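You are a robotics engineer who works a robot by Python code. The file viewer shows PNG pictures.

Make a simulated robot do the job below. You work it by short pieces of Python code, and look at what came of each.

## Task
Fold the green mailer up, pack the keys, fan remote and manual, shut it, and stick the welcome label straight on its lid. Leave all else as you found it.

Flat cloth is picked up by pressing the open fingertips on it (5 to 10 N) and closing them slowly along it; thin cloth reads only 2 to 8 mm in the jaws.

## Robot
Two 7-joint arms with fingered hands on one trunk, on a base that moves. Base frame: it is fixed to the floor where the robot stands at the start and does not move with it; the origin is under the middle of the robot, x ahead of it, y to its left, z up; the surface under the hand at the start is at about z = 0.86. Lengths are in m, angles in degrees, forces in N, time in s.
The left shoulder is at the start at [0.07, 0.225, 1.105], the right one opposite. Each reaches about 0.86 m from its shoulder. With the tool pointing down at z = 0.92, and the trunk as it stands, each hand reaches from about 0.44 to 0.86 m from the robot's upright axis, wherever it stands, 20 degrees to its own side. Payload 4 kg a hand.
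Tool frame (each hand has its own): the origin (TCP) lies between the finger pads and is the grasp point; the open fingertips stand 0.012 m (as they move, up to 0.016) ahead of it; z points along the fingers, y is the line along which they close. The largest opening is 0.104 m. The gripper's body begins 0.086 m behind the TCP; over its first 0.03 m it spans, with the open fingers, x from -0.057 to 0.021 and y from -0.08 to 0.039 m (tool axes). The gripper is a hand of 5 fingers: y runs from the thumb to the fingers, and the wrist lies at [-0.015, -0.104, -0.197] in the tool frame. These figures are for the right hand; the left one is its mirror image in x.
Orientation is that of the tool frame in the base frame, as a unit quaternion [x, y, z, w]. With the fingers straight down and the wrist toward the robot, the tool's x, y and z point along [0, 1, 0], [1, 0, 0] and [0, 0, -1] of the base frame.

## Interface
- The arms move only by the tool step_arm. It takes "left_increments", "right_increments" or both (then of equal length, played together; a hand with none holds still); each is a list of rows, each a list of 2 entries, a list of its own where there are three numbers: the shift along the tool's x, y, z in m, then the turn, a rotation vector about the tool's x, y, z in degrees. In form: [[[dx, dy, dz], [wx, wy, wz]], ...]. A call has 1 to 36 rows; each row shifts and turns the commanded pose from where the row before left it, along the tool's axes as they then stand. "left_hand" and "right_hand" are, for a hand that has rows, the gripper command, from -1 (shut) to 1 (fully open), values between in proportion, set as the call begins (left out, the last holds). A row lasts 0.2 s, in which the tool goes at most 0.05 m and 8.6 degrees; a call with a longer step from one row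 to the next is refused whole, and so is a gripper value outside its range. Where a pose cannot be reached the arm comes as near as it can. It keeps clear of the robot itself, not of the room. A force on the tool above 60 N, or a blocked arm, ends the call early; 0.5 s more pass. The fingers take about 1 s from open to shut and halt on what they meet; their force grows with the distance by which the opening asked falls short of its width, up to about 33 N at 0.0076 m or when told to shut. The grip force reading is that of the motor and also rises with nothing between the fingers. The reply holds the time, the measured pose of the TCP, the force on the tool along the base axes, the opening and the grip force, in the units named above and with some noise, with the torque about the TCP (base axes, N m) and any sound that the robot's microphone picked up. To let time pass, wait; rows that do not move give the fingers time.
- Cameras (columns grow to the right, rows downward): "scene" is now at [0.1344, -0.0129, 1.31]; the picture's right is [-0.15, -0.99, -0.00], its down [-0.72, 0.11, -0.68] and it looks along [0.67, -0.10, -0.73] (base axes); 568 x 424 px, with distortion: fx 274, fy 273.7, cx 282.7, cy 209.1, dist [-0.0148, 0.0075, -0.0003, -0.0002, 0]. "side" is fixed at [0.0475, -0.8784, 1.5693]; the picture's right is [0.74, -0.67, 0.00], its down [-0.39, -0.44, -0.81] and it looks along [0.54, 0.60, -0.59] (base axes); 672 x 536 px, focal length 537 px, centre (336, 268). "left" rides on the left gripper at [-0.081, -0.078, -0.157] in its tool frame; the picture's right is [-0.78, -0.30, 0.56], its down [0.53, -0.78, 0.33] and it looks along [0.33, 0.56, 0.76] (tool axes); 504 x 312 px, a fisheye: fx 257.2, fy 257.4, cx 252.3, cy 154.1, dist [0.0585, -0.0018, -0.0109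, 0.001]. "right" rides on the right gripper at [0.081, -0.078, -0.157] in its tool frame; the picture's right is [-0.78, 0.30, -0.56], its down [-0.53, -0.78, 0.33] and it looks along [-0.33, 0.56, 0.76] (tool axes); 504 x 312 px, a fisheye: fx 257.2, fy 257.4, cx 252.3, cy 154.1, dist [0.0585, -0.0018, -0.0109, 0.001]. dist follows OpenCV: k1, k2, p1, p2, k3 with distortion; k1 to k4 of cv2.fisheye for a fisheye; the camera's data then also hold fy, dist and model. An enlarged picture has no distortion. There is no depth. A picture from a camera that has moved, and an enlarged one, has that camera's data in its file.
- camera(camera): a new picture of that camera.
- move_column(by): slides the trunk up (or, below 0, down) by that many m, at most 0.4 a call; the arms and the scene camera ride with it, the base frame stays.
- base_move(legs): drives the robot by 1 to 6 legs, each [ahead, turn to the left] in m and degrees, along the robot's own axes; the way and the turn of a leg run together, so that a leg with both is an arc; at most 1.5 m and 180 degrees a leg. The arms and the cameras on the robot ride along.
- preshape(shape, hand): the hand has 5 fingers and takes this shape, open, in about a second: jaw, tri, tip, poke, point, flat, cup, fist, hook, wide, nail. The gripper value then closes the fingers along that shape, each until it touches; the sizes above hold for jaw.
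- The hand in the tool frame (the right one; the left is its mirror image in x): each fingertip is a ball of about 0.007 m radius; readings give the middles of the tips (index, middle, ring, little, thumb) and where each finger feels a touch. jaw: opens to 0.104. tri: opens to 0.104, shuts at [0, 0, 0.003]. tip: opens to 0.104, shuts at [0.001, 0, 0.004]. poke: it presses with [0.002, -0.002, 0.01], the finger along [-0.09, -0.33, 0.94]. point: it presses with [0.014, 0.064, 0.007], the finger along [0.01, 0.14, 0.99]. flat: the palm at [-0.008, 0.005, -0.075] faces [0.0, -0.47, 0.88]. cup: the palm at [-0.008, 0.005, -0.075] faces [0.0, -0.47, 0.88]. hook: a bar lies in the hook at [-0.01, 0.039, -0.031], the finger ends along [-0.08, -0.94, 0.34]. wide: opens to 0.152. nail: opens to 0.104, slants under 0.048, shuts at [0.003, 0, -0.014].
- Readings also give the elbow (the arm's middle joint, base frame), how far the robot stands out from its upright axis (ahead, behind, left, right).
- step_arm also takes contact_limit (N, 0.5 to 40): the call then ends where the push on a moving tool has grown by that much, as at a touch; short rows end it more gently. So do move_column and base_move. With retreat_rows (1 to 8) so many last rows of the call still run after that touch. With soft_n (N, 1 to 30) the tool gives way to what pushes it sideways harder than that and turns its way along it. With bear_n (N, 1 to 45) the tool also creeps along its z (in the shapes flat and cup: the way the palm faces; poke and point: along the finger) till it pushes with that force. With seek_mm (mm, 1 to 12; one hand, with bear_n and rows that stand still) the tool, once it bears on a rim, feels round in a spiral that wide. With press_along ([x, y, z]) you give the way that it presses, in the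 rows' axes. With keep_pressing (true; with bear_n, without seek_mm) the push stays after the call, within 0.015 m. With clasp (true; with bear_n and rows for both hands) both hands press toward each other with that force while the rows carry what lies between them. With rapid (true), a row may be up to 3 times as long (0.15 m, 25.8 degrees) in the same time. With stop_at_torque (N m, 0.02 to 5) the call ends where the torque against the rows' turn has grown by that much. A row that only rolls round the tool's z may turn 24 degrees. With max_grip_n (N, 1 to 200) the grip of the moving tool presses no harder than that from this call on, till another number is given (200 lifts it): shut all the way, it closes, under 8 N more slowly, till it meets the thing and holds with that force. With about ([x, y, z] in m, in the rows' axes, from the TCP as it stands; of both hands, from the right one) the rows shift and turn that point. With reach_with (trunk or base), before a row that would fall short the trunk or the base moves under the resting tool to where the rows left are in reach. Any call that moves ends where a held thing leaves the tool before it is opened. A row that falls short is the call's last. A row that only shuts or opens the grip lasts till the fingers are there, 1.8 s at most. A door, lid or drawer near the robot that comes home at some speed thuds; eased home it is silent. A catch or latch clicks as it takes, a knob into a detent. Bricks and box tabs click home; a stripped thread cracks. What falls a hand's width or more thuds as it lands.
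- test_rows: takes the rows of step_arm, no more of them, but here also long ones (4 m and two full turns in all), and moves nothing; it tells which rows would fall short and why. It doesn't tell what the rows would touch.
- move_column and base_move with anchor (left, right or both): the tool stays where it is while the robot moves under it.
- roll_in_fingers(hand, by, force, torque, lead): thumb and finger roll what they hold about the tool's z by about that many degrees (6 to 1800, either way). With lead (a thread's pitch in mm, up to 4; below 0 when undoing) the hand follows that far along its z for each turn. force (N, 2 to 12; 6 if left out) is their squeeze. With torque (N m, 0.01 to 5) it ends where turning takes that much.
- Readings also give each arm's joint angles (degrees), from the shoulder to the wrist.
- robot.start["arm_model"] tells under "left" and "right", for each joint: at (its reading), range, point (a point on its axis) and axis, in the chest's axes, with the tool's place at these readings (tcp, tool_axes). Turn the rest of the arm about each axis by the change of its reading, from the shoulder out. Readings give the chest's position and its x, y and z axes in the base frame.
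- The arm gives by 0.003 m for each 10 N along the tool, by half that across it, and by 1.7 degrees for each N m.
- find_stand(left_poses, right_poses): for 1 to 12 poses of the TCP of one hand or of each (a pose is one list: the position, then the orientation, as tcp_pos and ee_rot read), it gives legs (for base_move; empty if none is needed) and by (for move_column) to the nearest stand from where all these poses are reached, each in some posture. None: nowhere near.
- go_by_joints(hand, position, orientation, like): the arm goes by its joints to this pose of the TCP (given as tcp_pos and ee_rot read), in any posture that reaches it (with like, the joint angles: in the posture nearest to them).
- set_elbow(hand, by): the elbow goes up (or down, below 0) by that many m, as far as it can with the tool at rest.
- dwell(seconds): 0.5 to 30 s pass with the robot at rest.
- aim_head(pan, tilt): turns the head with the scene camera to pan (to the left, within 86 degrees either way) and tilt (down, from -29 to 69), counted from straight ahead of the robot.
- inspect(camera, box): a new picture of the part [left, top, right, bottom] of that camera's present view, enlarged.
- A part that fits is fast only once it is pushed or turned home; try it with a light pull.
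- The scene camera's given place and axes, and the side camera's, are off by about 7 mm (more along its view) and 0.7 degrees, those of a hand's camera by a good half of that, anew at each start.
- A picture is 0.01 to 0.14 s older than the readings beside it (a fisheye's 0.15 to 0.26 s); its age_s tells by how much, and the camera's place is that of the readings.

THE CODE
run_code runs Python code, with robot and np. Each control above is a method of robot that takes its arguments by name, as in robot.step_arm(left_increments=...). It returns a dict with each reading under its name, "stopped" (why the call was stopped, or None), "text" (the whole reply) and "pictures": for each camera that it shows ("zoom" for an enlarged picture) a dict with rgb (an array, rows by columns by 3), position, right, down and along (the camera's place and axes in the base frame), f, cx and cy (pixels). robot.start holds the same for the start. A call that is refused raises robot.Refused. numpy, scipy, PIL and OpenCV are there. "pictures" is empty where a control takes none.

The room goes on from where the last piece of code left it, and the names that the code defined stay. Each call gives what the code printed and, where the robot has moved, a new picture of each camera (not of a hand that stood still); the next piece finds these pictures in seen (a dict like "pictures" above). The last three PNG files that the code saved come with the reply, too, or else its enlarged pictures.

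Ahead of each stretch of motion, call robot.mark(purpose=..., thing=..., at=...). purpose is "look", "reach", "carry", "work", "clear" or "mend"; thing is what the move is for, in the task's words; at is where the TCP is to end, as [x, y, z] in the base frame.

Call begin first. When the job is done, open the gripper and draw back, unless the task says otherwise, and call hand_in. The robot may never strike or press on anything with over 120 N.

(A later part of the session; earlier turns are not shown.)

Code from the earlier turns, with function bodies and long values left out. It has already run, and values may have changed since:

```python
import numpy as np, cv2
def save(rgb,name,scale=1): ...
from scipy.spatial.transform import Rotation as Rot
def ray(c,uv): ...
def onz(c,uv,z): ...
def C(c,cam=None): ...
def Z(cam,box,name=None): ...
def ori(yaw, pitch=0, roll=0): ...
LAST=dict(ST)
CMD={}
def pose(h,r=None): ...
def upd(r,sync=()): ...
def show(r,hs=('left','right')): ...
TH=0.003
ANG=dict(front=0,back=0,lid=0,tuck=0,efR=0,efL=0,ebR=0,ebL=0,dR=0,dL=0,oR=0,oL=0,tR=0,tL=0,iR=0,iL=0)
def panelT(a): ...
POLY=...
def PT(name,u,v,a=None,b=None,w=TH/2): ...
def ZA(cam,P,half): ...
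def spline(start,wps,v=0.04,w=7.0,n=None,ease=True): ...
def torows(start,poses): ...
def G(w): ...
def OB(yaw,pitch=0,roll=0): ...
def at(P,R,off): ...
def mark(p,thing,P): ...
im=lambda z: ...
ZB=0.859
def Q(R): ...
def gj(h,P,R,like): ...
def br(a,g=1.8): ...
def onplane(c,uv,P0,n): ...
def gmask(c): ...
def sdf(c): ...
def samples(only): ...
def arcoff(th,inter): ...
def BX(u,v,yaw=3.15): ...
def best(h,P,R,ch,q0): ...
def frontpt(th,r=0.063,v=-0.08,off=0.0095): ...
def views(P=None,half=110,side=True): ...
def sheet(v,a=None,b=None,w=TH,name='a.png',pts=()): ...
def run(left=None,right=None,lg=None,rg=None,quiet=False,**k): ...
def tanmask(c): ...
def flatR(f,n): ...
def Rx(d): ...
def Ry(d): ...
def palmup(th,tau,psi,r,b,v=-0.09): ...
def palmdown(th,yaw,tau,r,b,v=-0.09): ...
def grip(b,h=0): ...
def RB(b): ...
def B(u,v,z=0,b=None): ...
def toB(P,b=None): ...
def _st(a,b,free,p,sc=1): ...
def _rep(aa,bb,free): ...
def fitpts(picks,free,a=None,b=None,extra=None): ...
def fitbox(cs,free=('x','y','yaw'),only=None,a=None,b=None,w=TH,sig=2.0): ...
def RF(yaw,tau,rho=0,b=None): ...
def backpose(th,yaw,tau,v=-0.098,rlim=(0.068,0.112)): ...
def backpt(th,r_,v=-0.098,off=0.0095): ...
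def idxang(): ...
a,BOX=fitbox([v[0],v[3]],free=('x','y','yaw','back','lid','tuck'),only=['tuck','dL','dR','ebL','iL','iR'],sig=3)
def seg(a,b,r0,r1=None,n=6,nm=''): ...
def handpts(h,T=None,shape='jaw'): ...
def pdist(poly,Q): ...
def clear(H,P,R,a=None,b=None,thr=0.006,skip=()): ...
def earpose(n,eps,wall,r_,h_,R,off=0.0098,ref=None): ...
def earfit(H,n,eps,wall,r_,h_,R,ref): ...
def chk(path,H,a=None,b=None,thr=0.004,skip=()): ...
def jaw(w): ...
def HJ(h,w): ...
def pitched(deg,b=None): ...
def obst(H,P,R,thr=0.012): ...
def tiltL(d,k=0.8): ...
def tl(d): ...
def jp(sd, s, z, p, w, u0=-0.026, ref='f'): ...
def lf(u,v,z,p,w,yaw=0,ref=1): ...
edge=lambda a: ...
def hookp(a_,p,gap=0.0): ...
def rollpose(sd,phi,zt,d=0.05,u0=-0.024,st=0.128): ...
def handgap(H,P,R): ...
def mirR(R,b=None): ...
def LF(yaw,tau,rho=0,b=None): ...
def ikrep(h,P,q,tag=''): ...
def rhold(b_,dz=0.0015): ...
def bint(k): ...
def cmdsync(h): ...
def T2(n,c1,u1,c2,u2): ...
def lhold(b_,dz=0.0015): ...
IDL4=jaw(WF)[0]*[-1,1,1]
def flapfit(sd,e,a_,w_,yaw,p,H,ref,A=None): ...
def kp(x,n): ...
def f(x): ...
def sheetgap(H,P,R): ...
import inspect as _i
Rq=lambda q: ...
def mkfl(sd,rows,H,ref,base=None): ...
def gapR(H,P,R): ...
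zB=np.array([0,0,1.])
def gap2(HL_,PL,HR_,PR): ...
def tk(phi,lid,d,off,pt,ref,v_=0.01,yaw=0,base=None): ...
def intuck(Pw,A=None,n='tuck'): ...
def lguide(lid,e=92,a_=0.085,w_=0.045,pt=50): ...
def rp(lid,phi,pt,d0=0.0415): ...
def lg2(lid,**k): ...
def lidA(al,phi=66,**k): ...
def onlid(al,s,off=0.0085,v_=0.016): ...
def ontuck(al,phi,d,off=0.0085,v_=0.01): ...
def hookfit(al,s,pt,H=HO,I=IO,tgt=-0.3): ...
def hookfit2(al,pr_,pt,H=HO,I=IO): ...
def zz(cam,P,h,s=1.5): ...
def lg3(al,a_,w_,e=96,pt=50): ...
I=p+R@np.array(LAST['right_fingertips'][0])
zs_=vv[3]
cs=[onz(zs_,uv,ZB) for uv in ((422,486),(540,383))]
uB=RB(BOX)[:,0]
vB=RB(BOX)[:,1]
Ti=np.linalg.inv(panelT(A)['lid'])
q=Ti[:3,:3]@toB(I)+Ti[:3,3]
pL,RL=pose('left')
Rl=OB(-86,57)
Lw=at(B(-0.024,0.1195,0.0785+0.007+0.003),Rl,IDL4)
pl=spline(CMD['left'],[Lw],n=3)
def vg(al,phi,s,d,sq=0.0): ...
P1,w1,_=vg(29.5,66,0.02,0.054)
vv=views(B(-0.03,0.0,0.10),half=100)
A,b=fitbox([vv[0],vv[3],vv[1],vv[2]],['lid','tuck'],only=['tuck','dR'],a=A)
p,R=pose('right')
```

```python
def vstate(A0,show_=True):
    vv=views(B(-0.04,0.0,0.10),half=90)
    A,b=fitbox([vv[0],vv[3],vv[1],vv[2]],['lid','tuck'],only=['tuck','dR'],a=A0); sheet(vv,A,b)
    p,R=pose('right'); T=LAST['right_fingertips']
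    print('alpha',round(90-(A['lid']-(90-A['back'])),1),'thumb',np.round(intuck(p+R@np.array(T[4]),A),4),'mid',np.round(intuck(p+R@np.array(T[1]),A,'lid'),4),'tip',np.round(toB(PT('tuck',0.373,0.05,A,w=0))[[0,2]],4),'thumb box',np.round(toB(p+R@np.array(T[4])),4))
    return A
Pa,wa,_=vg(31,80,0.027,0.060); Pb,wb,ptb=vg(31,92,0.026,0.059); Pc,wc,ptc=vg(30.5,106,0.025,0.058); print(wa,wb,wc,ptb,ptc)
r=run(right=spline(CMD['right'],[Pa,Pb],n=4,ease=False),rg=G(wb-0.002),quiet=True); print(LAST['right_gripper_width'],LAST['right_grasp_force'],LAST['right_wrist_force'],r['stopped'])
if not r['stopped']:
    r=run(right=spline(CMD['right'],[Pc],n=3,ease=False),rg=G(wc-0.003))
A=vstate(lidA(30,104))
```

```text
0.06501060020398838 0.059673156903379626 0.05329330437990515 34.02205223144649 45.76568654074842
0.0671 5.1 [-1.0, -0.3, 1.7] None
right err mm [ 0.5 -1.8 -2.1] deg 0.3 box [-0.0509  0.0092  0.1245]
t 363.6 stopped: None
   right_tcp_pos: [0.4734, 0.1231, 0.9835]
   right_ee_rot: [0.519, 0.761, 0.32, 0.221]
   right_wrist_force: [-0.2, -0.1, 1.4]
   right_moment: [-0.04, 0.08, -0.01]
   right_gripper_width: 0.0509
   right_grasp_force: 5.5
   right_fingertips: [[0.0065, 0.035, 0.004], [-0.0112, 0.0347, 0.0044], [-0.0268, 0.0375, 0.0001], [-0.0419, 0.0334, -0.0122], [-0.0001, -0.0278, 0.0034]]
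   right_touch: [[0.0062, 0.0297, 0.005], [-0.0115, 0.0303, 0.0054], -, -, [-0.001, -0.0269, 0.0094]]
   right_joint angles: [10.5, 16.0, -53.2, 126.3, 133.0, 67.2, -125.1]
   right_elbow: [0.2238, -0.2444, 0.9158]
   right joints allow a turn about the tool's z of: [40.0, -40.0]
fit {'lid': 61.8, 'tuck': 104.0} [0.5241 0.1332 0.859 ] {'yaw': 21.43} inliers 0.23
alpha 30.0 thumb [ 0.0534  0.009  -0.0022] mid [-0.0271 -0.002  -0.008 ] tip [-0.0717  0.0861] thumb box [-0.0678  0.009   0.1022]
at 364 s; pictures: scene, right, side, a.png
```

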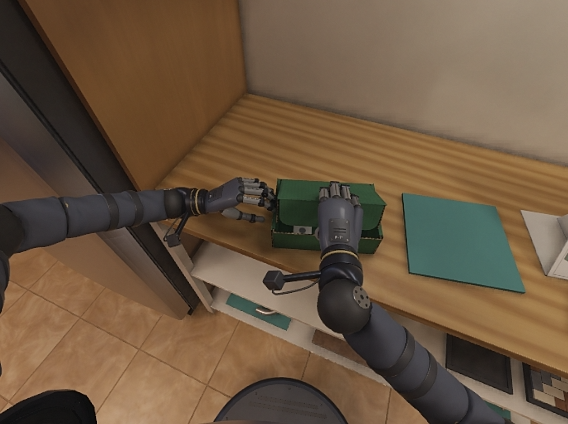

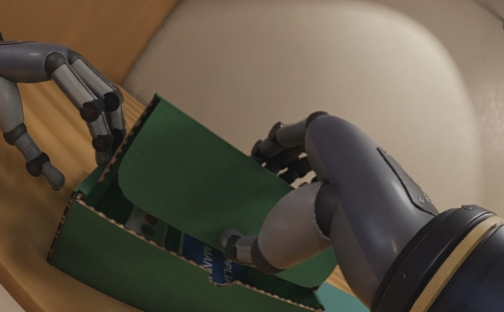

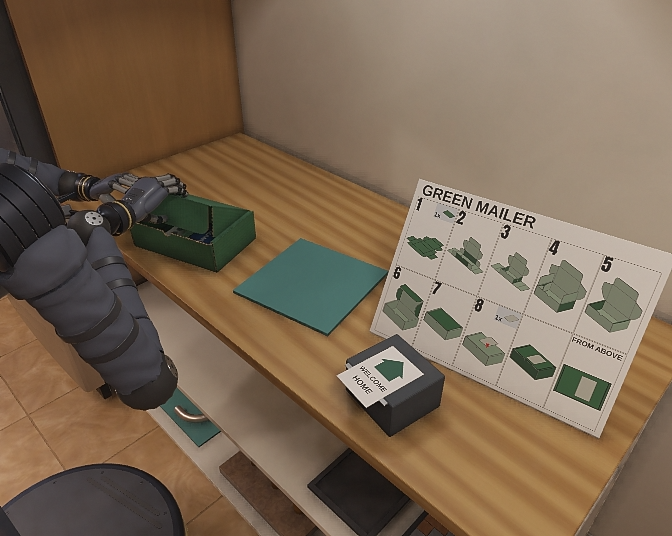

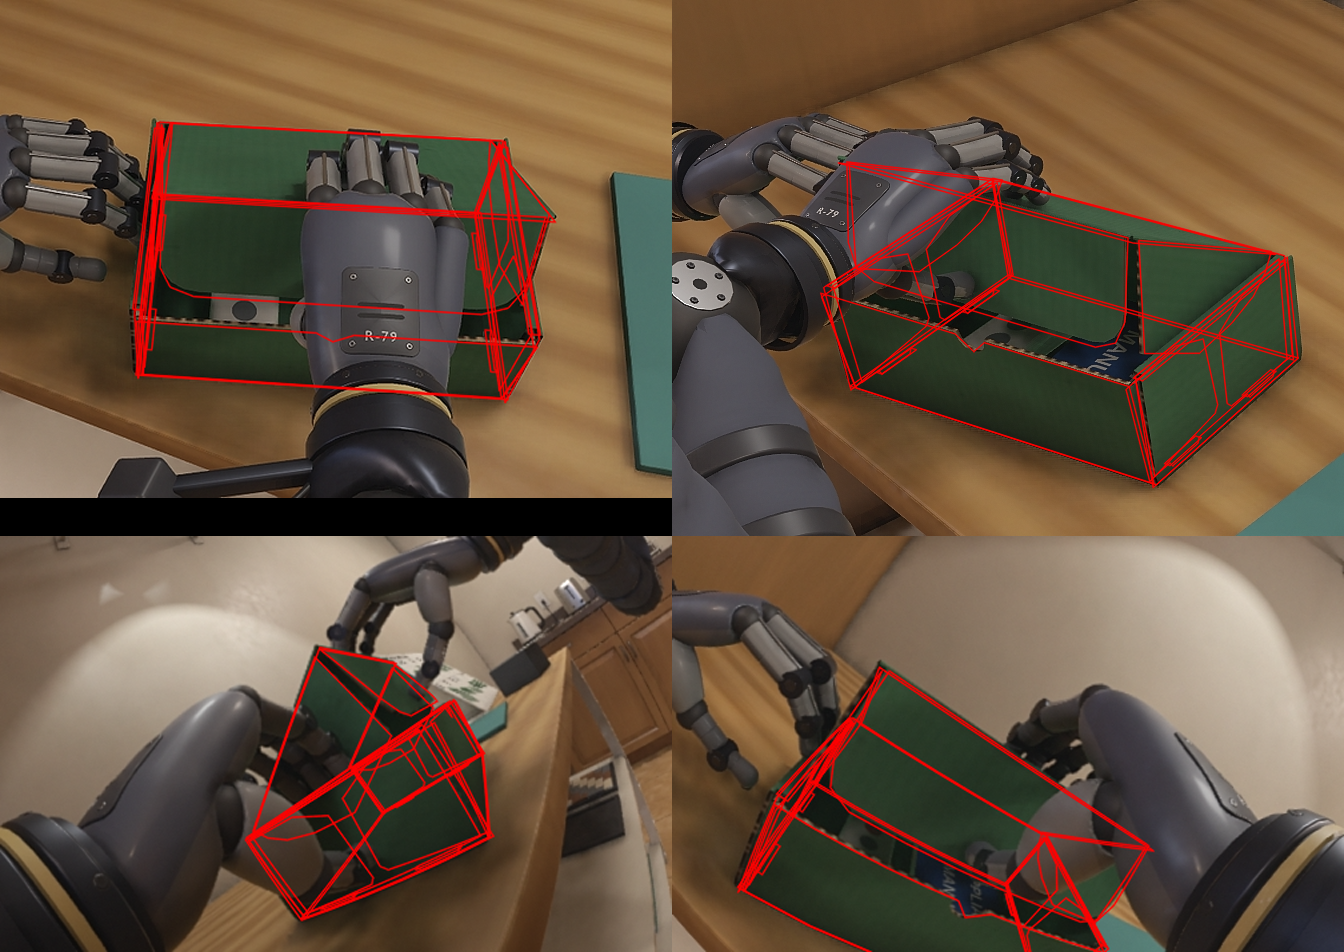

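```python
def vg2(al,s,thumb,sq=0.002):
    Pi=toB(onlid(al,s,0.008,v_=0.0)); Pt=np.array([thumb[0],0,thumb[1]]); dv=Pi-Pt; D=np.hypot(dv[0],dv[2]); w=D-0.015
    T=jaw(w); dt=T[0]-T[4]; pt=np.degrees(np.arctan2(dv[2],dv[0]))+np.degrees(np.arctan2(dt[2],dt[1]))
    R=OB(0,pt); P=B(Pi[0],0.017,Pi[2])-R@T[0]
    return (P,R),w-sq,pt
p,R=CMD['right']; hinge=PT('lid',0.153,0.0)
def rot_about(P,ang):
    Q=Rot.from_rotvec(-vB*np.radians(ang)).as_matrix(); return (hinge+Q@(P[0]-hinge),Q@P[1])
P1=rot_about((p,R),4.0); print(np.round(toB(P1[0]+P1[1]@np.array(LAST['right_fingertips'][4])),4))
P2,w2,pt2=vg2(21,0.026,(-0.072,0.0905)); P3,w3,pt3=vg2(16,0.026,(-0.075,0.089)); print(w2,pt2,w3,pt3,clear(HJ('right',w3),*P3,lidA(16,100),thr=0.01))
mark('work','green mailer lid',vg2(0,0.026,(-0.115,0.05))[0][0])
r=run(right=spline(CMD['right'],[P1],n=2,ease=False),quiet=True); print(LAST['right_wrist_force'])
r=run(right=spline(CMD['right'],[P2,P3],n=4,ease=False),rg=G(w3)); print(r.get('heard'))
A=vstate(lidA(16,100))
```

```text
[-0.0692  0.0109  0.094 ]
Traceback (most recent call last):
  File "code210", line 2, in vg2
    Pi=toB(onlid(al,s,0.008,v_=0.0)); Pt=np.array([thumb[0],0,thumb[1]]); dv=Pi-Pt; D=np.hypot(dv[0],dv[2]); w=D-0.015
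           ~~~~~^^^^^^^^^^^^^^^^^^^
  File "code198", line 4, in onlid
    def onlid(al,s,off=0.0085,v_=0.016): return PT('lid',0.303-s,v_,lidA(al),w=TH/2-off)
                                                ~~^^^^^^^^^^^^^^^^^^^^^^^^^^^^^^^^^^^^^^
  File "code13", line 24, in PT
    p=(panelT(a or ANG)[name]@np.array([u,v,w,1]))[:3]; return B(*p,b=b)
       ~~~~~~^^^^^^^^^^
  File "code13", line 7, in panelT
    T['front']=hinge((-HU,0),(0,1,0),a['front']); T['back']=hinge((HU,0),(0,-1,0),a['back'])
               ~~~~~^^^^^^^^^^^^^^^^^^^^^^^^^^^^
TypeError: 'numpy.ndarray' object is not callable
at 364 s; pictures: none, as the robot has not moved
```

```python
import linecache, ast as _a
src=''.join(linecache.getlines('code13'))
for nd in _a.parse(src).body:
    if isinstance(nd,_a.FunctionDef) and nd.name=='hinge':
        seg=_a.get_source_segment(src,nd); print(seg); exec(seg,globals())
HNG=PT('lid',0.153,0.0); print(toB(HNG))
def rot_about(P,ang):
    Q=Rot.from_rotvec(-vB*np.radians(ang)).as_matrix(); return (HNG+Q@(P[0]-HNG),Q@P[1])
P1=rot_about(CMD['right'],4.0)
P2,w2,pt2=vg2(21,0.026,(-0.072,0.0905)); P3,w3,pt3=vg2(16,0.026,(-0.075,0.089)); print(w2,pt2,w3,pt3,clear(HJ('right',w3),*P3,lidA(16,100),thr=0.01))
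```

```text
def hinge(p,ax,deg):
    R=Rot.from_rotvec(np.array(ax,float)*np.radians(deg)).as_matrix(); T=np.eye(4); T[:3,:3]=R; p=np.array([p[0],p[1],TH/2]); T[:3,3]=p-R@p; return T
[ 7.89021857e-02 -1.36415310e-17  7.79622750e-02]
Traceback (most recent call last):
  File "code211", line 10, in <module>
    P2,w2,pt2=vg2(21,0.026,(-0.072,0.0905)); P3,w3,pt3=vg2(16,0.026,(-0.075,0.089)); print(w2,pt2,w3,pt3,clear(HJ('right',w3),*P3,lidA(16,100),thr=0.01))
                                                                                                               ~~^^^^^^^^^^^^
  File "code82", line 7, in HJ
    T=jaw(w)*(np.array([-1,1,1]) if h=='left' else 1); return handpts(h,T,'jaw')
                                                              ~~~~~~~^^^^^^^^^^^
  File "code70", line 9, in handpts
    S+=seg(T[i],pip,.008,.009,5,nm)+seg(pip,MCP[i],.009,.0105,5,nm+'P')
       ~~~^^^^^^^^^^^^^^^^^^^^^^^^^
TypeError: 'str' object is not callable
at 364 s; pictures: none, as the robot has not moved
```

```python
def restore_(name):
    found=None
    for k_ in range(1,260):
        s_=''.join(linecache.getlines('code%d'%k_))
        if not s_: continue
        try: tr_=_a.parse(s_)
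        except Exception: continue
        for nd_ in tr_.body:
            if isinstance(nd_,_a.FunctionDef) and nd_.name==name: found=(k_,_a.get_source_segment(s_,nd_))
            if isinstance(nd_,_a.Assign) and isinstance(nd_.value,_a.Lambda) and getattr(nd_.targets[0],'id','')==name: found=(k_,_a.get_source_segment(s_,nd_))
    print(found); exec(found[1],globals())
restore_('seg')
P2,w2,pt2=vg2(21,0.026,(-0.072,0.0905)); P3,w3,pt3=vg2(16,0.026,(-0.075,0.089)); print(w2,pt2,w3,pt3,clear(HJ('right',w3),*P3,lidA(16,100),thr=0.01))
```

```text
(70, "def seg(a,b,r0,r1=None,n=6,nm=''):\n    r1=r0 if r1 is None else r1; return [(np.array(a)+(np.array(b)-np.array(a))*t,r0+(r1-r0)*t,nm) for t in np.linspace(0,1,n)]")
0.03771996146391304 47.05645016975793 0.031093502188871483 41.06297690254506 {'front': ('th', 7.3), 'lid': ('mid', -2.5), 'tuck': ('th', -3.7)}
at 364 s; pictures: none, as the robot has not moved
```

```python
mark('work','green mailer lid',vg2(0,0.026,(-0.115,0.05))[0][0])
r=run(right=spline(CMD['right'],[P1],n=2,ease=False),quiet=True); print(LAST['right_wrist_force'])
r=run(right=spline(CMD['right'],[P2,P3],n=4,ease=False),rg=G(w3)); print(r.get('heard'))
A=vstate(lidA(16,100))
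```

```text
[-0.4, -0.8, 1.5]
right err mm [ 0.1 -0.1 -1.4] deg 0.2 box [-0.0582  0.0108  0.1057]
t 366.0 stopped: None
   right_tcp_pos: [0.466, 0.122, 0.9647]
   right_ee_rot: [0.529, 0.773, 0.29, 0.198]
   right_wrist_force: [-2.5, -2.2, 2.3]
   right_moment: [-0.01, 0.03, -0.01]
   right_gripper_width: 0.039
   right_grasp_force: 4.6
   right_fingertips: [[0.0061, 0.0298, 0.0036], [-0.0109, 0.0286, 0.0047], [-0.0275, 0.0346, -0.0001], [-0.0425, 0.0273, -0.0114], [-0.0002, -0.0247, 0.0023]]
   right_touch: [[0.0057, 0.0253, 0.0068], [-0.0111, 0.0234, 0.007], -, -, [0.0005, -0.0205, 0.0077]]
   right_joint angles: [9.7, 15.9, -53.0, 126.4, 136.6, 69.3, -126.3]
   right_elbow: [0.2241, -0.245, 0.9163]
   right joints allow a turn about the tool's z of: [40.0, -30.0]
None
fit {'lid': 67.1, 'tuck': 93.6} [0.5241 0.1332 0.859 ] {'yaw': 21.43} inliers 0.33
alpha 24.7 thumb [0.0558 0.0107 0.0024] mid [-0.0299 -0.0001  0.0079] tip [-0.084   0.0759] thumb box [-0.0753  0.0107  0.0877]
at 366 s; pictures: scene, right, side, a.png
```

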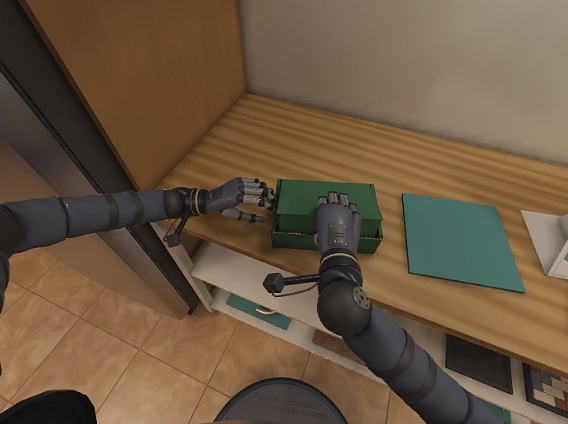

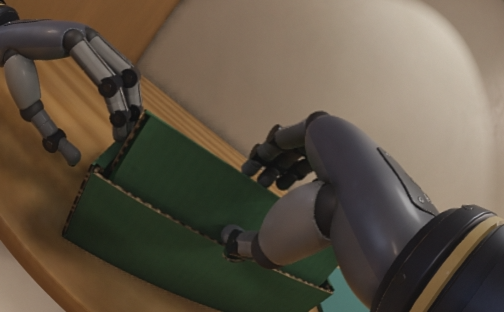

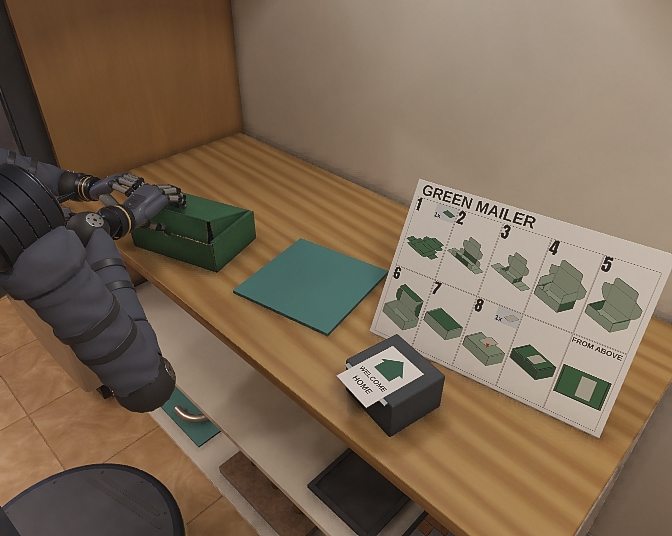

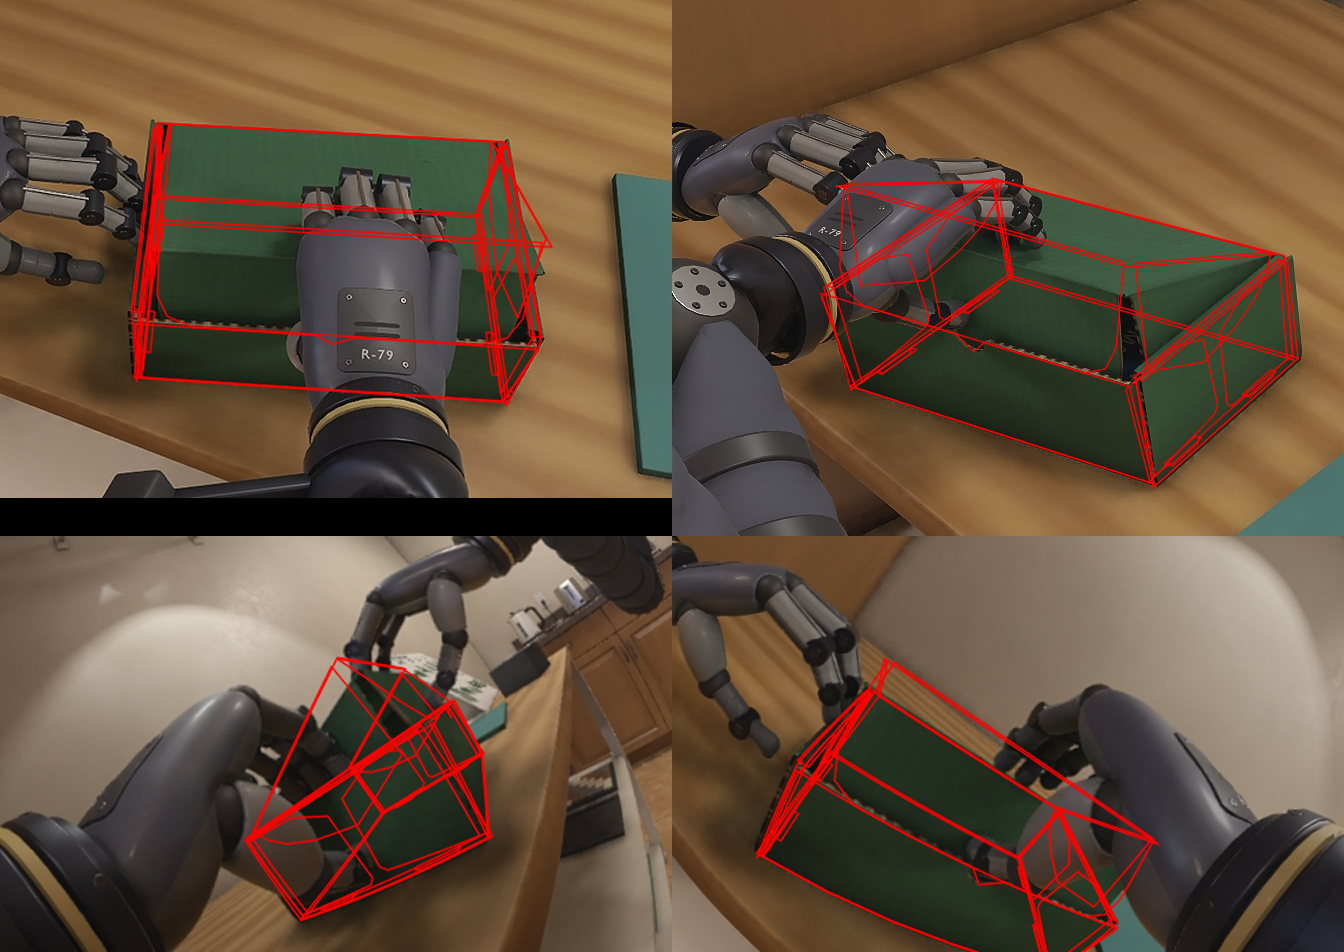

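```python
cmdsync('left'); pLm,RLm=pose('left')
W7=0.07; T7=jaw(W7); H7=HJ('right',W7)
def onl(al,pt,s=0.028): return at(onlid(al,s,0.008,v_=0.017),OB(0,pt),T7[0])
pb=[at(onlid(16,0.028,0.008,v_=0.017),OB(0,35),jaw(0.052)[0]),onl(15.5,29),onl(13,27),onl(9,27),onl(5,28),onl(2,29),onl(0,30)]
for q_,al in zip(pb[1:],(15.5,13,9,5,2,0)): print(clear(H7,*q_,lidA(al,92),thr=0.008))
Lup=at(B(-0.02,0.15,0.125),OB(-82,48),IDL4)
pl=spline(CMD['left'],[(pLm+0.012*zB+0.004*vB,RLm),Lup],n=len(pb))
r=run(left=pl,right=pb,rg=G(W7)); print(r.get('heard'))
vv=views(B(-0.02,0.0,0.07),half=90); sheet(vv,lidA(0,90))
save(zz('side',B(-0.03,-0.08,0.07),45),'b.png')
```

```text
left cmd-meas mm [-0.   0.2 -7. ] deg [ 0.8  0.9 -0.1]
{'lid': ('mid', -2.0)}
{'lid': ('mid', -2.0)}
{'lid': ('mid', -2.0)}
{'lid': ('mid', -2.1)}
{'lid': ('mid', -2.1)}
{'lid': ('mid', -2.1)}
left err mm [-0.1 -0.4  1.1] deg 0.2 box [-0.0172  0.1711  0.1085]
right err mm [ 0.2  2.1 -1.7] deg 0.0 box [-0.0801  0.0129  0.0661]
t 367.9 stopped: None
   left_tcp_pos: [0.4456, 0.2861, 0.9675]
   left_ee_rot: [0.883, 0.232, 0.105, 0.394]
   left_wrist_force: [-0.1, 0.2, -0.1]
   left_moment: [-0.01, 0.04, -0.03]
   left_gripper_width: 0.0401
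   left_grasp_force: 0.0
   left_fingertips: [[-0.006, 0.0268, 0.0038], [0.0119, 0.027, 0.0041], [0.0283, 0.028, 0.0007], [0.0417, 0.0302, -0.0123], [0.0001, -0.0279, 0.0033]]
   left_joint angles: [71.9, 58.5, -102.8, 90.5, 11.2, 46.2, 55.1]
   left_elbow: [0.086, 0.5476, 1.1705]
   right_tcp_pos: [0.4448, 0.1159, 0.9251]
   right_ee_rot: [0.544, 0.798, 0.214, 0.146]
   right_wrist_force: [0.0, 0.7, 1.0]
   right_moment: [-0.01, -0.1, 0.0]
   right_gripper_width: 0.0722
   right_grasp_force: 0.1
   right_fingertips: [[0.0053, 0.0441, 0.0039], [-0.0108, 0.0456, 0.0048], [-0.0273, 0.0434, 0.0004], [-0.0414, 0.0417, -0.0121], [-0.0002, -0.0429, 0.0034]]
   right_touch: [[0.006, 0.0407, 0.009], [-0.0112, 0.0451, 0.0114], -, -, -]
   right_joint angles: [8.3, 15.3, -52.3, 126.4, 144.9, 75.1, -129.8]
   right_elbow: [0.212, -0.2439, 0.915]
   left joints allow a turn about the tool's z of: [360.0, -50.0]
   right joints allow a turn about the tool's z of: [40.0, -20.0]
None
at 368 s; pictures: scene, right, left, side, a.png, b.png
```

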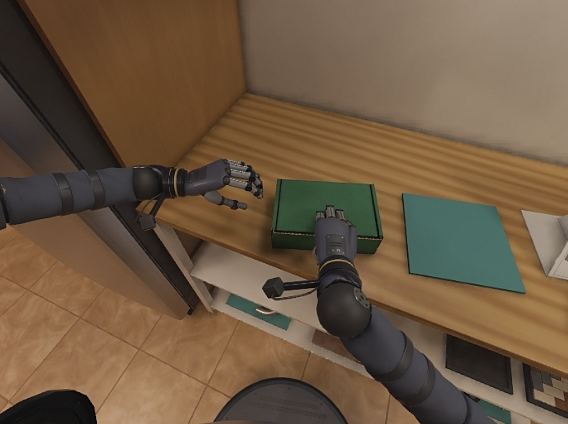

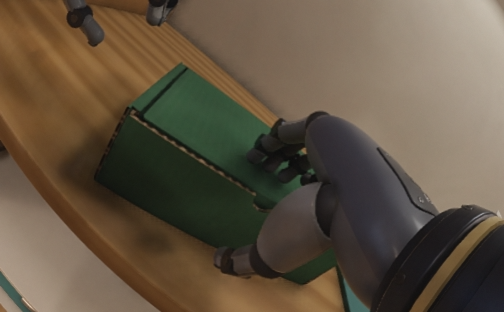

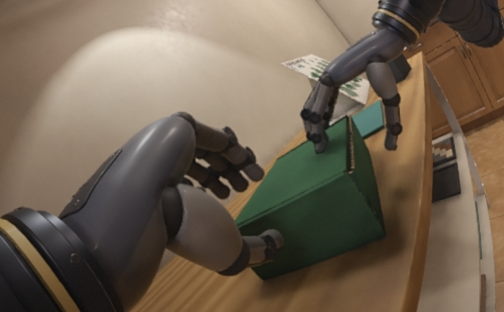

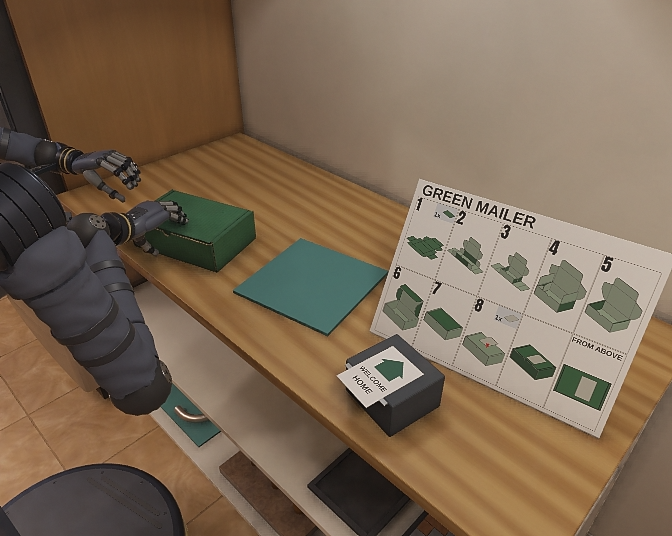

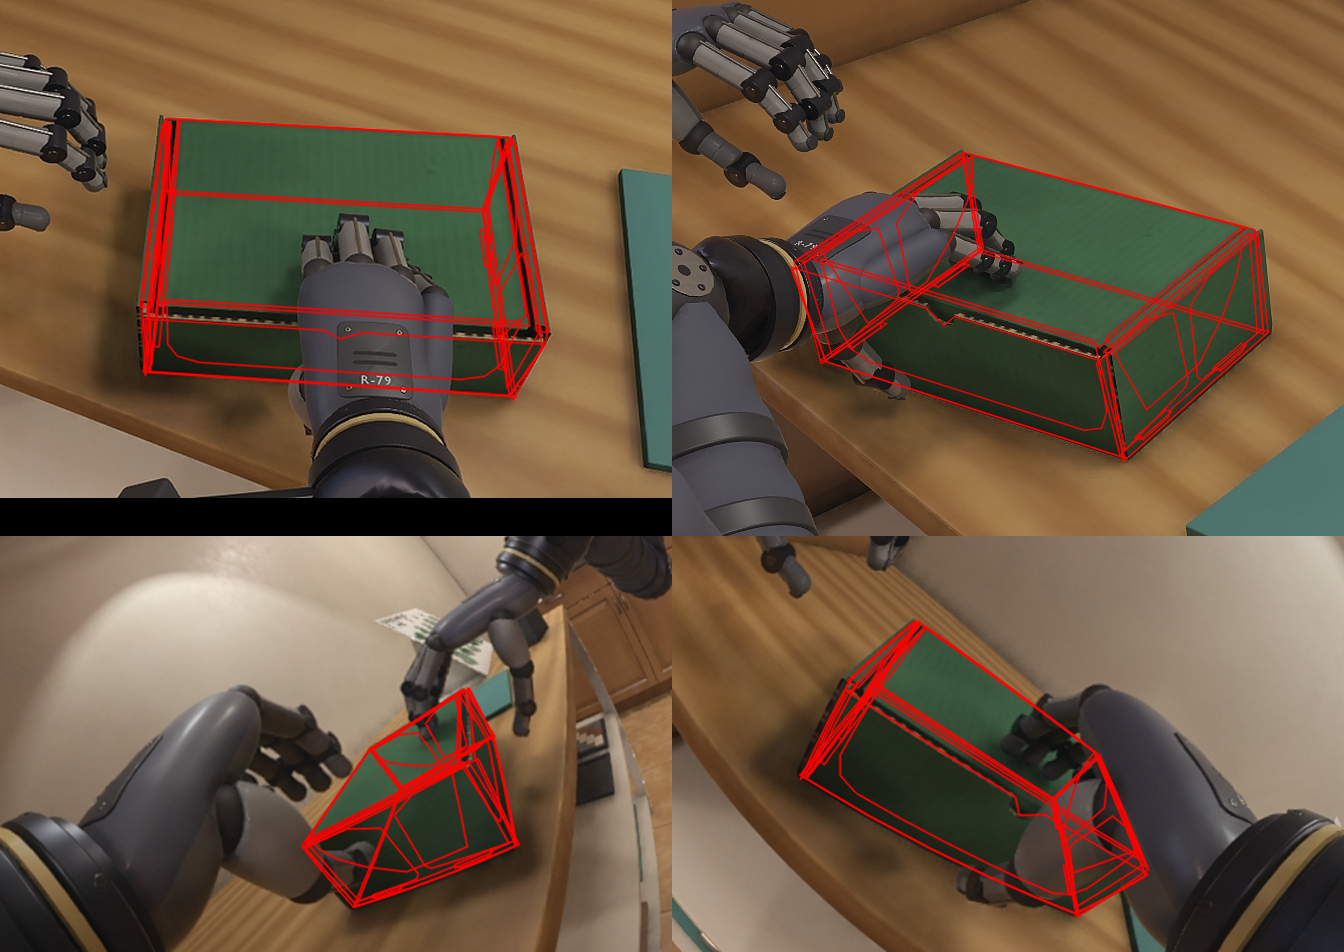

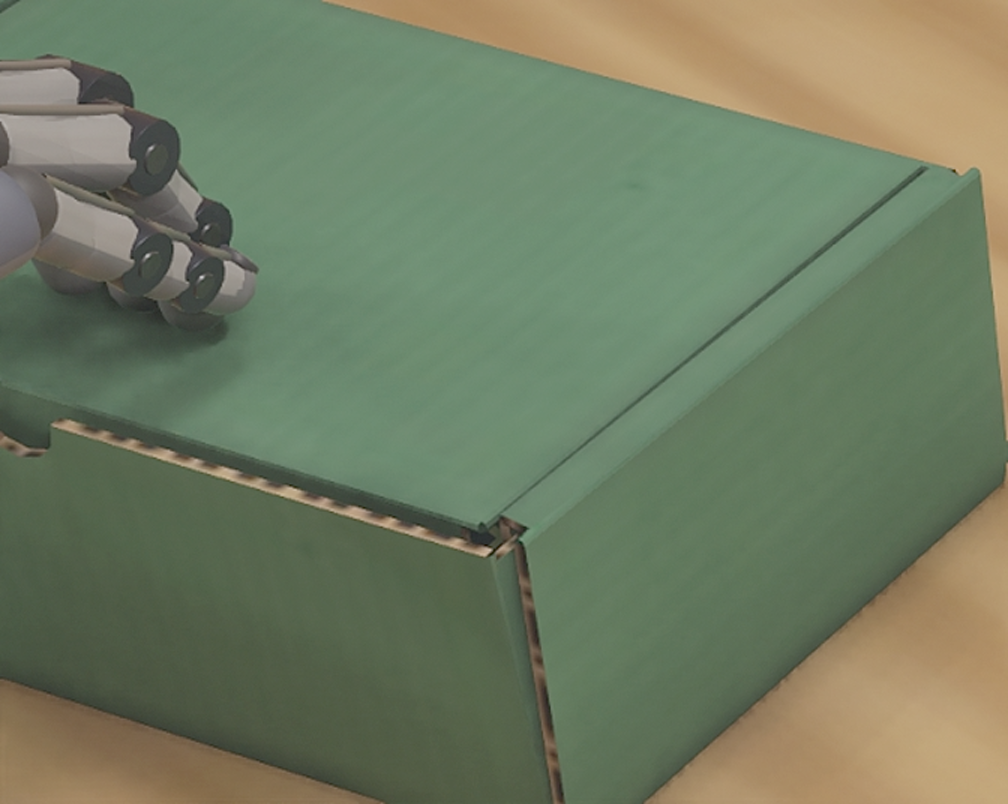

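```python
p,R=CMD['right']
r=run(right=[(p-0.002*zB,R),(p-0.004*zB,R),(p-0.004*zB,R),(p-0.004*zB,R)],bear_n=6,press_along=[float(x) for x in R.T@np.array([0,0,-1.])]); print(r.get('heard'))
zl1=Z('side',[325,320,455,440]); save(cv2.resize(np.asarray(zl1['rgb']).astype(np.uint8),None,fx=1.6,fy=1.6,interpolation=cv2.INTER_CUBIC),'a.png')
zl2=Z('side',[450,290,630,430]); save(cv2.resize(np.asarray(zl2['rgb']).astype(np.uint8),None,fx=1.6,fy=1.6,interpolation=cv2.INTER_CUBIC),'b.png')
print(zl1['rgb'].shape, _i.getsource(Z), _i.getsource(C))
```

```text
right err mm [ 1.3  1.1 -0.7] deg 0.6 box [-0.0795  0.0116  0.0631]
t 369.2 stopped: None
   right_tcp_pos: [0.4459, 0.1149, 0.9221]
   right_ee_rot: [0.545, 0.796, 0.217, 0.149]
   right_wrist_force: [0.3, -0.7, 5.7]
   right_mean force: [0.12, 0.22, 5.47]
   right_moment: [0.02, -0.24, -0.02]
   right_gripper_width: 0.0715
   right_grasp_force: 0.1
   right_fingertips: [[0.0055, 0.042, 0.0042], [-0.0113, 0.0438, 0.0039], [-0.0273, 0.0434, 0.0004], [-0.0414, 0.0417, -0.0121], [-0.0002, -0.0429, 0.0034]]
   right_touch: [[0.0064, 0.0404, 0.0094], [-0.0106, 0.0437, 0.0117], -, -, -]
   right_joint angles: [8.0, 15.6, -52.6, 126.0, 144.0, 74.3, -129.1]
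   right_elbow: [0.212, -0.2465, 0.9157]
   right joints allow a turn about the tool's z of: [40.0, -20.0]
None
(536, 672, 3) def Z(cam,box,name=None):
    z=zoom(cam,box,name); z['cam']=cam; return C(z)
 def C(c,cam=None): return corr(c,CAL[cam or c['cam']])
at 369 s; pictures: scene, side, a.png, b.png
```

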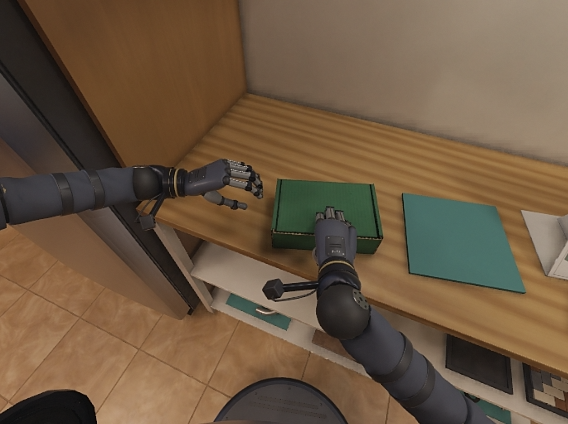

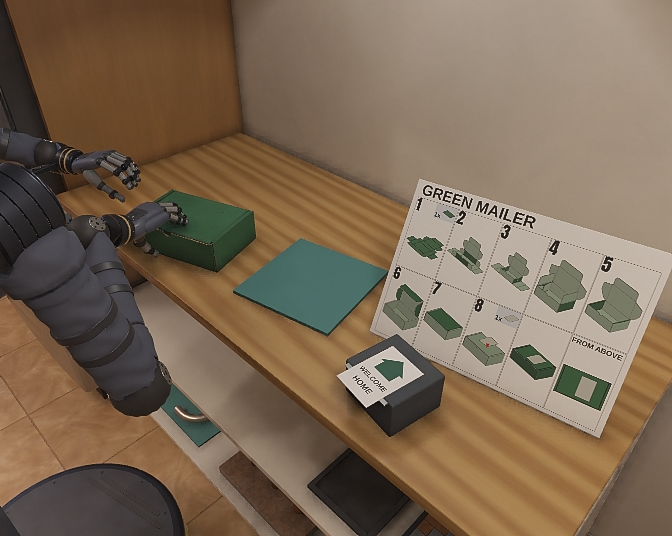

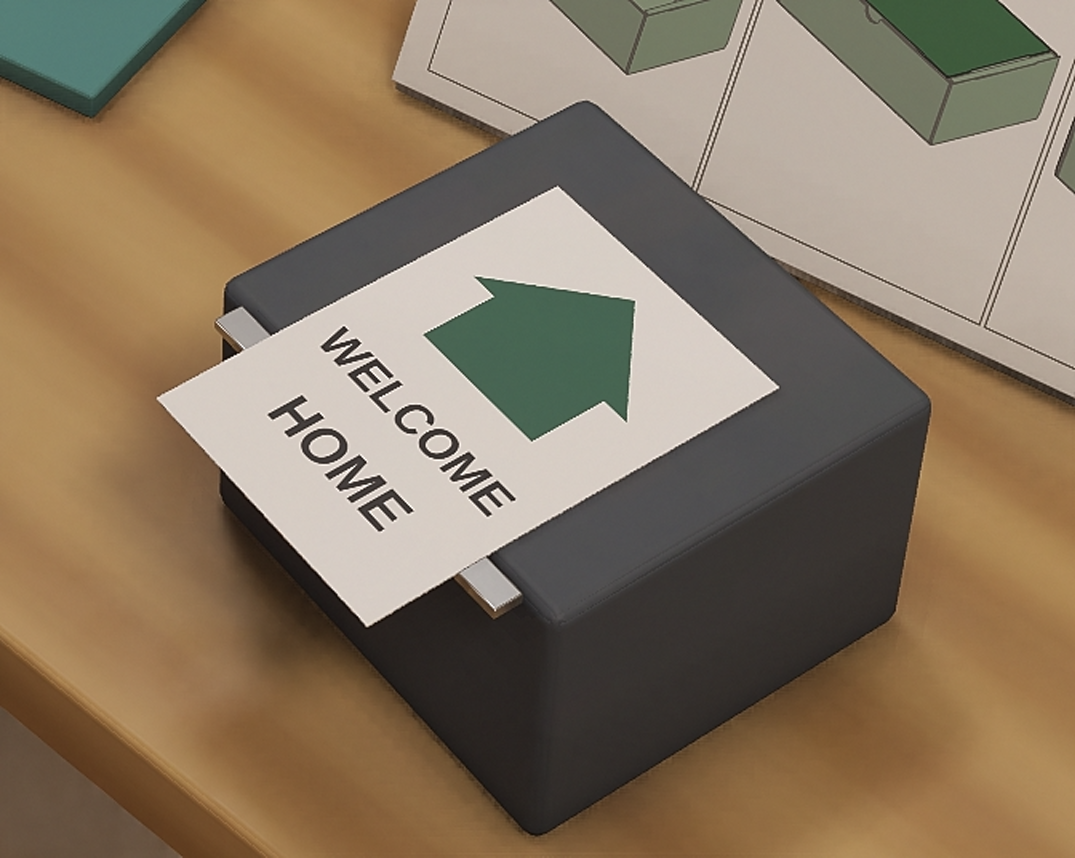

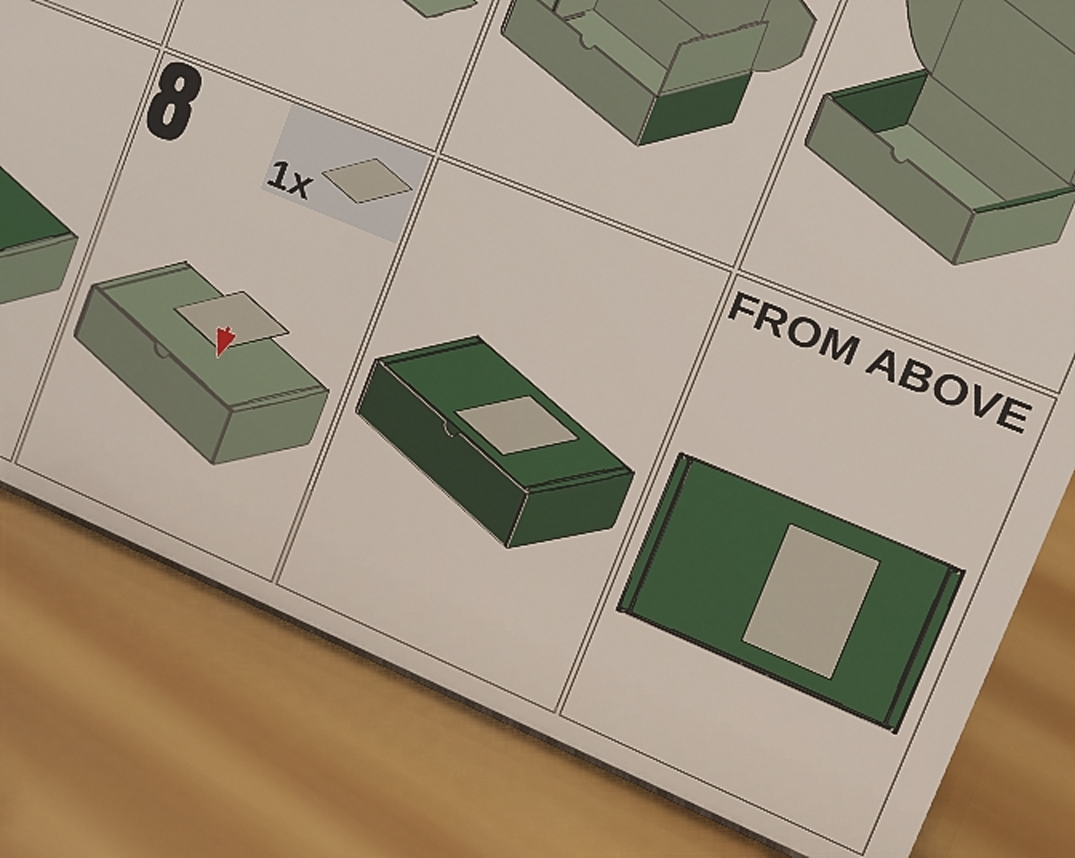

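```python
def vert_h(c,ub,ut):
    Pb_=onz(c,ub,ZB); o,d=ray(c,ut); t_=((Pb_-o)[:2]@d[:2])/(d[:2]@d[:2]); return Pb_,(o+t_*d)[2]
for ub,ut in (((537,836),(553,622)),((895,615),(931,402)),((221,497),(226,288))):
    print(vert_h(zl1,np.array(ub)/1.6,np.array(ut)/1.6))
LU=np.array([(157,398),(367,627),(779,386),(558,186)])/1.6
for z_ in (0.925,0.93,0.935):
    Q_=np.array([onz(zl1,u_,z_) for u_ in LU]); print(z_,np.round(Q_[:,:2],4).tolist(),np.round(np.linalg.norm(Q_-np.roll(Q_,-1,0),axis=1),4))
mark('look','welcome label',pose('right')[0])
r=upd(robot.aim_head(pan=-38,tilt=48)); print(r['text'][:300])
zl3=ZA('scene',np.array([0.51,-0.51,0.92]),55); save(cv2.resize(np.asarray(zl3['rgb']).astype(np.uint8),None,fx=1.8,fy=1.8,interpolation=cv2.INTER_CUBIC),'a.png')
```

```text
(array([ 0.4638933 , -0.55480719,  0.859     ]), np.float64(0.9306963532947813))
(array([ 0.56981777, -0.56942529,  0.859     ]), np.float64(0.9308693159577827))
(array([ 0.47856785, -0.43820684,  0.859     ]), np.float64(0.9300646507513425))
0.925 [[0.4477, -0.449], [0.4372, -0.5257], [0.553, -0.5403], [0.5631, -0.4639]] [0.0774 0.1168 0.077  0.1163]
0.93 [[0.4446, -0.4523], [0.4342, -0.5284], [0.5491, -0.5429], [0.5591, -0.4672]] [0.0768 0.1159 0.0764 0.1154]
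0.935 [[0.4415, -0.4557], [0.4311, -0.5312], [0.5452, -0.5456], [0.5551, -0.4704]] [0.0762 0.115  0.0758 0.1145]
time_s: 370.8
left_tcp_pos: [0.4452, 0.2862, 0.9678]
left_ee_rot: [0.882, 0.232, 0.105, 0.395]
left_wrist_force: [-0.9, -0.6, 0.5]
left_moment: [-0.01, -0.03, -0.03]
left_gripper_width: 0.0401
left_grasp_force: 0.2
left_shape: jaw
left_fingertips: [[-0.006, 0.0268, 0.0038], [0.0119, 0.027, 0.0041],
at 371 s; pictures: scene, side, a.png
```

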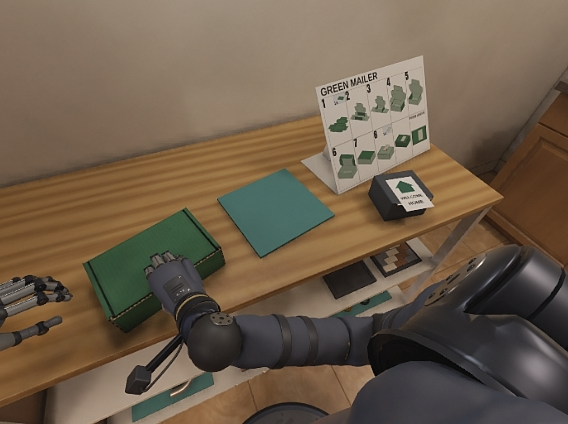

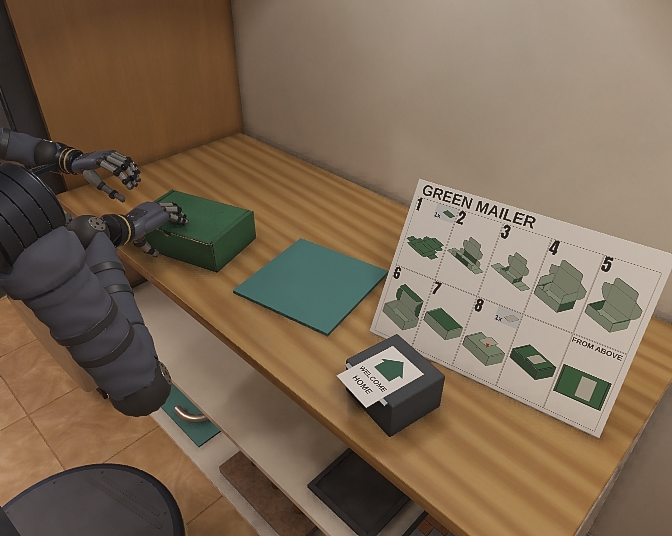

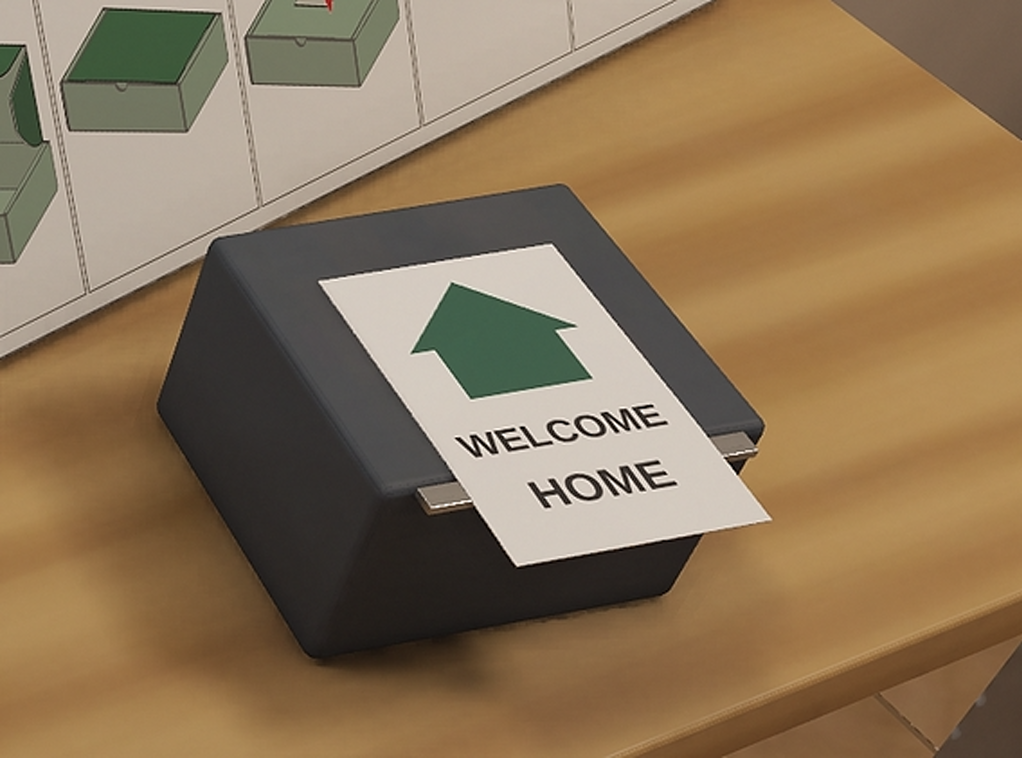

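```python
SU=np.array([(517,567),(772,519),(552,243),(318,281)])/1.8
LC=np.array([T2('L%d'%i_,zl1,LU[i_],zl3,SU[i_]) for i_ in range(4)])
e1=T2('bar L',zl1,np.array((216,323))/1.6,zl3,np.array((429,508))/1.8); e2=T2('bar R',zl1,np.array((496,611))/1.6,zl3,np.array((757,449))/1.8)
print(np.round(np.linalg.norm(LC-np.roll(LC,-1,0),axis=1),4))
dl=((LC[3]-LC[0])+(LC[2]-LC[1]))/2; LYAW=np.degrees(np.arctan2(dl[1],dl[0])); dl/=np.linalg.norm(dl); LN=(LC[0]+LC[1])/2
print('yaw',LYAW,'near mid',LN,'overhang',(e1-LN)@dl,(e2-LN)@dl)
for uv in ((314,660),(665,596),(157,410)): print(np.round(onz(zl3,np.array(uv)/1.8,ZB),4))
print(np.round(onz(zl3,np.array((1022,600))/1.8,ZB),3),np.round(onz(zl3,np.array((660,755))/1.8,ZB),3))
```

```text
L0 [ 0.4422 -0.4547  0.9334] [0.0003, 0.0003]
L1 [ 0.4323 -0.5302  0.9333] [0.0001, 0.0001]
L2 [ 0.5456 -0.5452  0.9342] [0.0001, 0.0001]
L3 [ 0.5557 -0.4698  0.934 ] [0.0001, 0.0001]
bar L [ 0.4683 -0.4463  0.9325] [0.0002, 0.0002]
bar R [ 0.4554 -0.5451  0.9328] [0.0001, 0.0001]
[0.0761 0.1143 0.0761 0.1145]
yaw -7.563966505585152 near mid [ 0.43725555 -0.49245846  0.93338363] overhang 0.024721974299663645 0.024913754116246325
[ 0.4779 -0.4401  0.859 ]
[ 0.4624 -0.554   0.859 ]
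[ 0.5842 -0.4528  0.859 ]
[ 0.424 -0.654  0.859] [ 0.414 -0.513  0.859]
at 371 s; pictures: none, as the robot has not moved
```

```python
cmdsync('right'); p,R=pose('right')
RL65=ori(LYAW,66); GL=LN+0.0135*dl
mid_=(B(-0.10,-0.07,0.125),OB(-5,40))
pb=spline(CMD['right'],[(p+0.02*zB-0.004*uB,R),mid_],v=0.03,w=6); chk(pb[1:],H7,lidA(0,90),thr=0.004)
mark('reach','welcome label',GL)
r=run(right=pb,quiet=True); print(LAST['right_wrist_force'])
r=upd(robot.preshape(shape='tri',hand='right')); show(r,['right'])
vv=views(B(-0.02,0.0,0.07),half=90); sheet(vv,lidA(0,90))
save(zz('side',B(-0.03,-0.08,0.07),45),'b.png'); save(zz('left',B(-0.03,0.08,0.07),80),'c.png')
```

```text
right cmd-meas mm [-1.8 -0.7 -2.2] deg [0.7 1.  0.9]
[-0.2, -0.7, -0.3]
t 373.5 stopped: None
   right_tcp_pos: [0.4565, 0.0316, 0.9833]
   right_ee_rot: [0.565, 0.751, 0.268, 0.211]
   right_wrist_force: [-0.9, -0.3, 0.4]
   right_moment: [-0.02, 0.0, 0.0]
   right_gripper_width: 0.0974
   right_grasp_force: 0.0
   right_fingertips: [[0.009, 0.0576, 0.0026], [-0.0089, 0.0596, 0.0041], [-0.0245, -0.007, -0.0509], [-0.0358, -0.009, -0.0571], [-0.0003, -0.059, 0.0002]]
   right_joint angles: [3.9, 26.5, -48.5, 139.8, 137.8, 75.8, -126.6]
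   right_elbow: [0.2071, -0.3097, 0.9294]
at 374 s; pictures: scene, right, side, a.png, b.png, c.png
```

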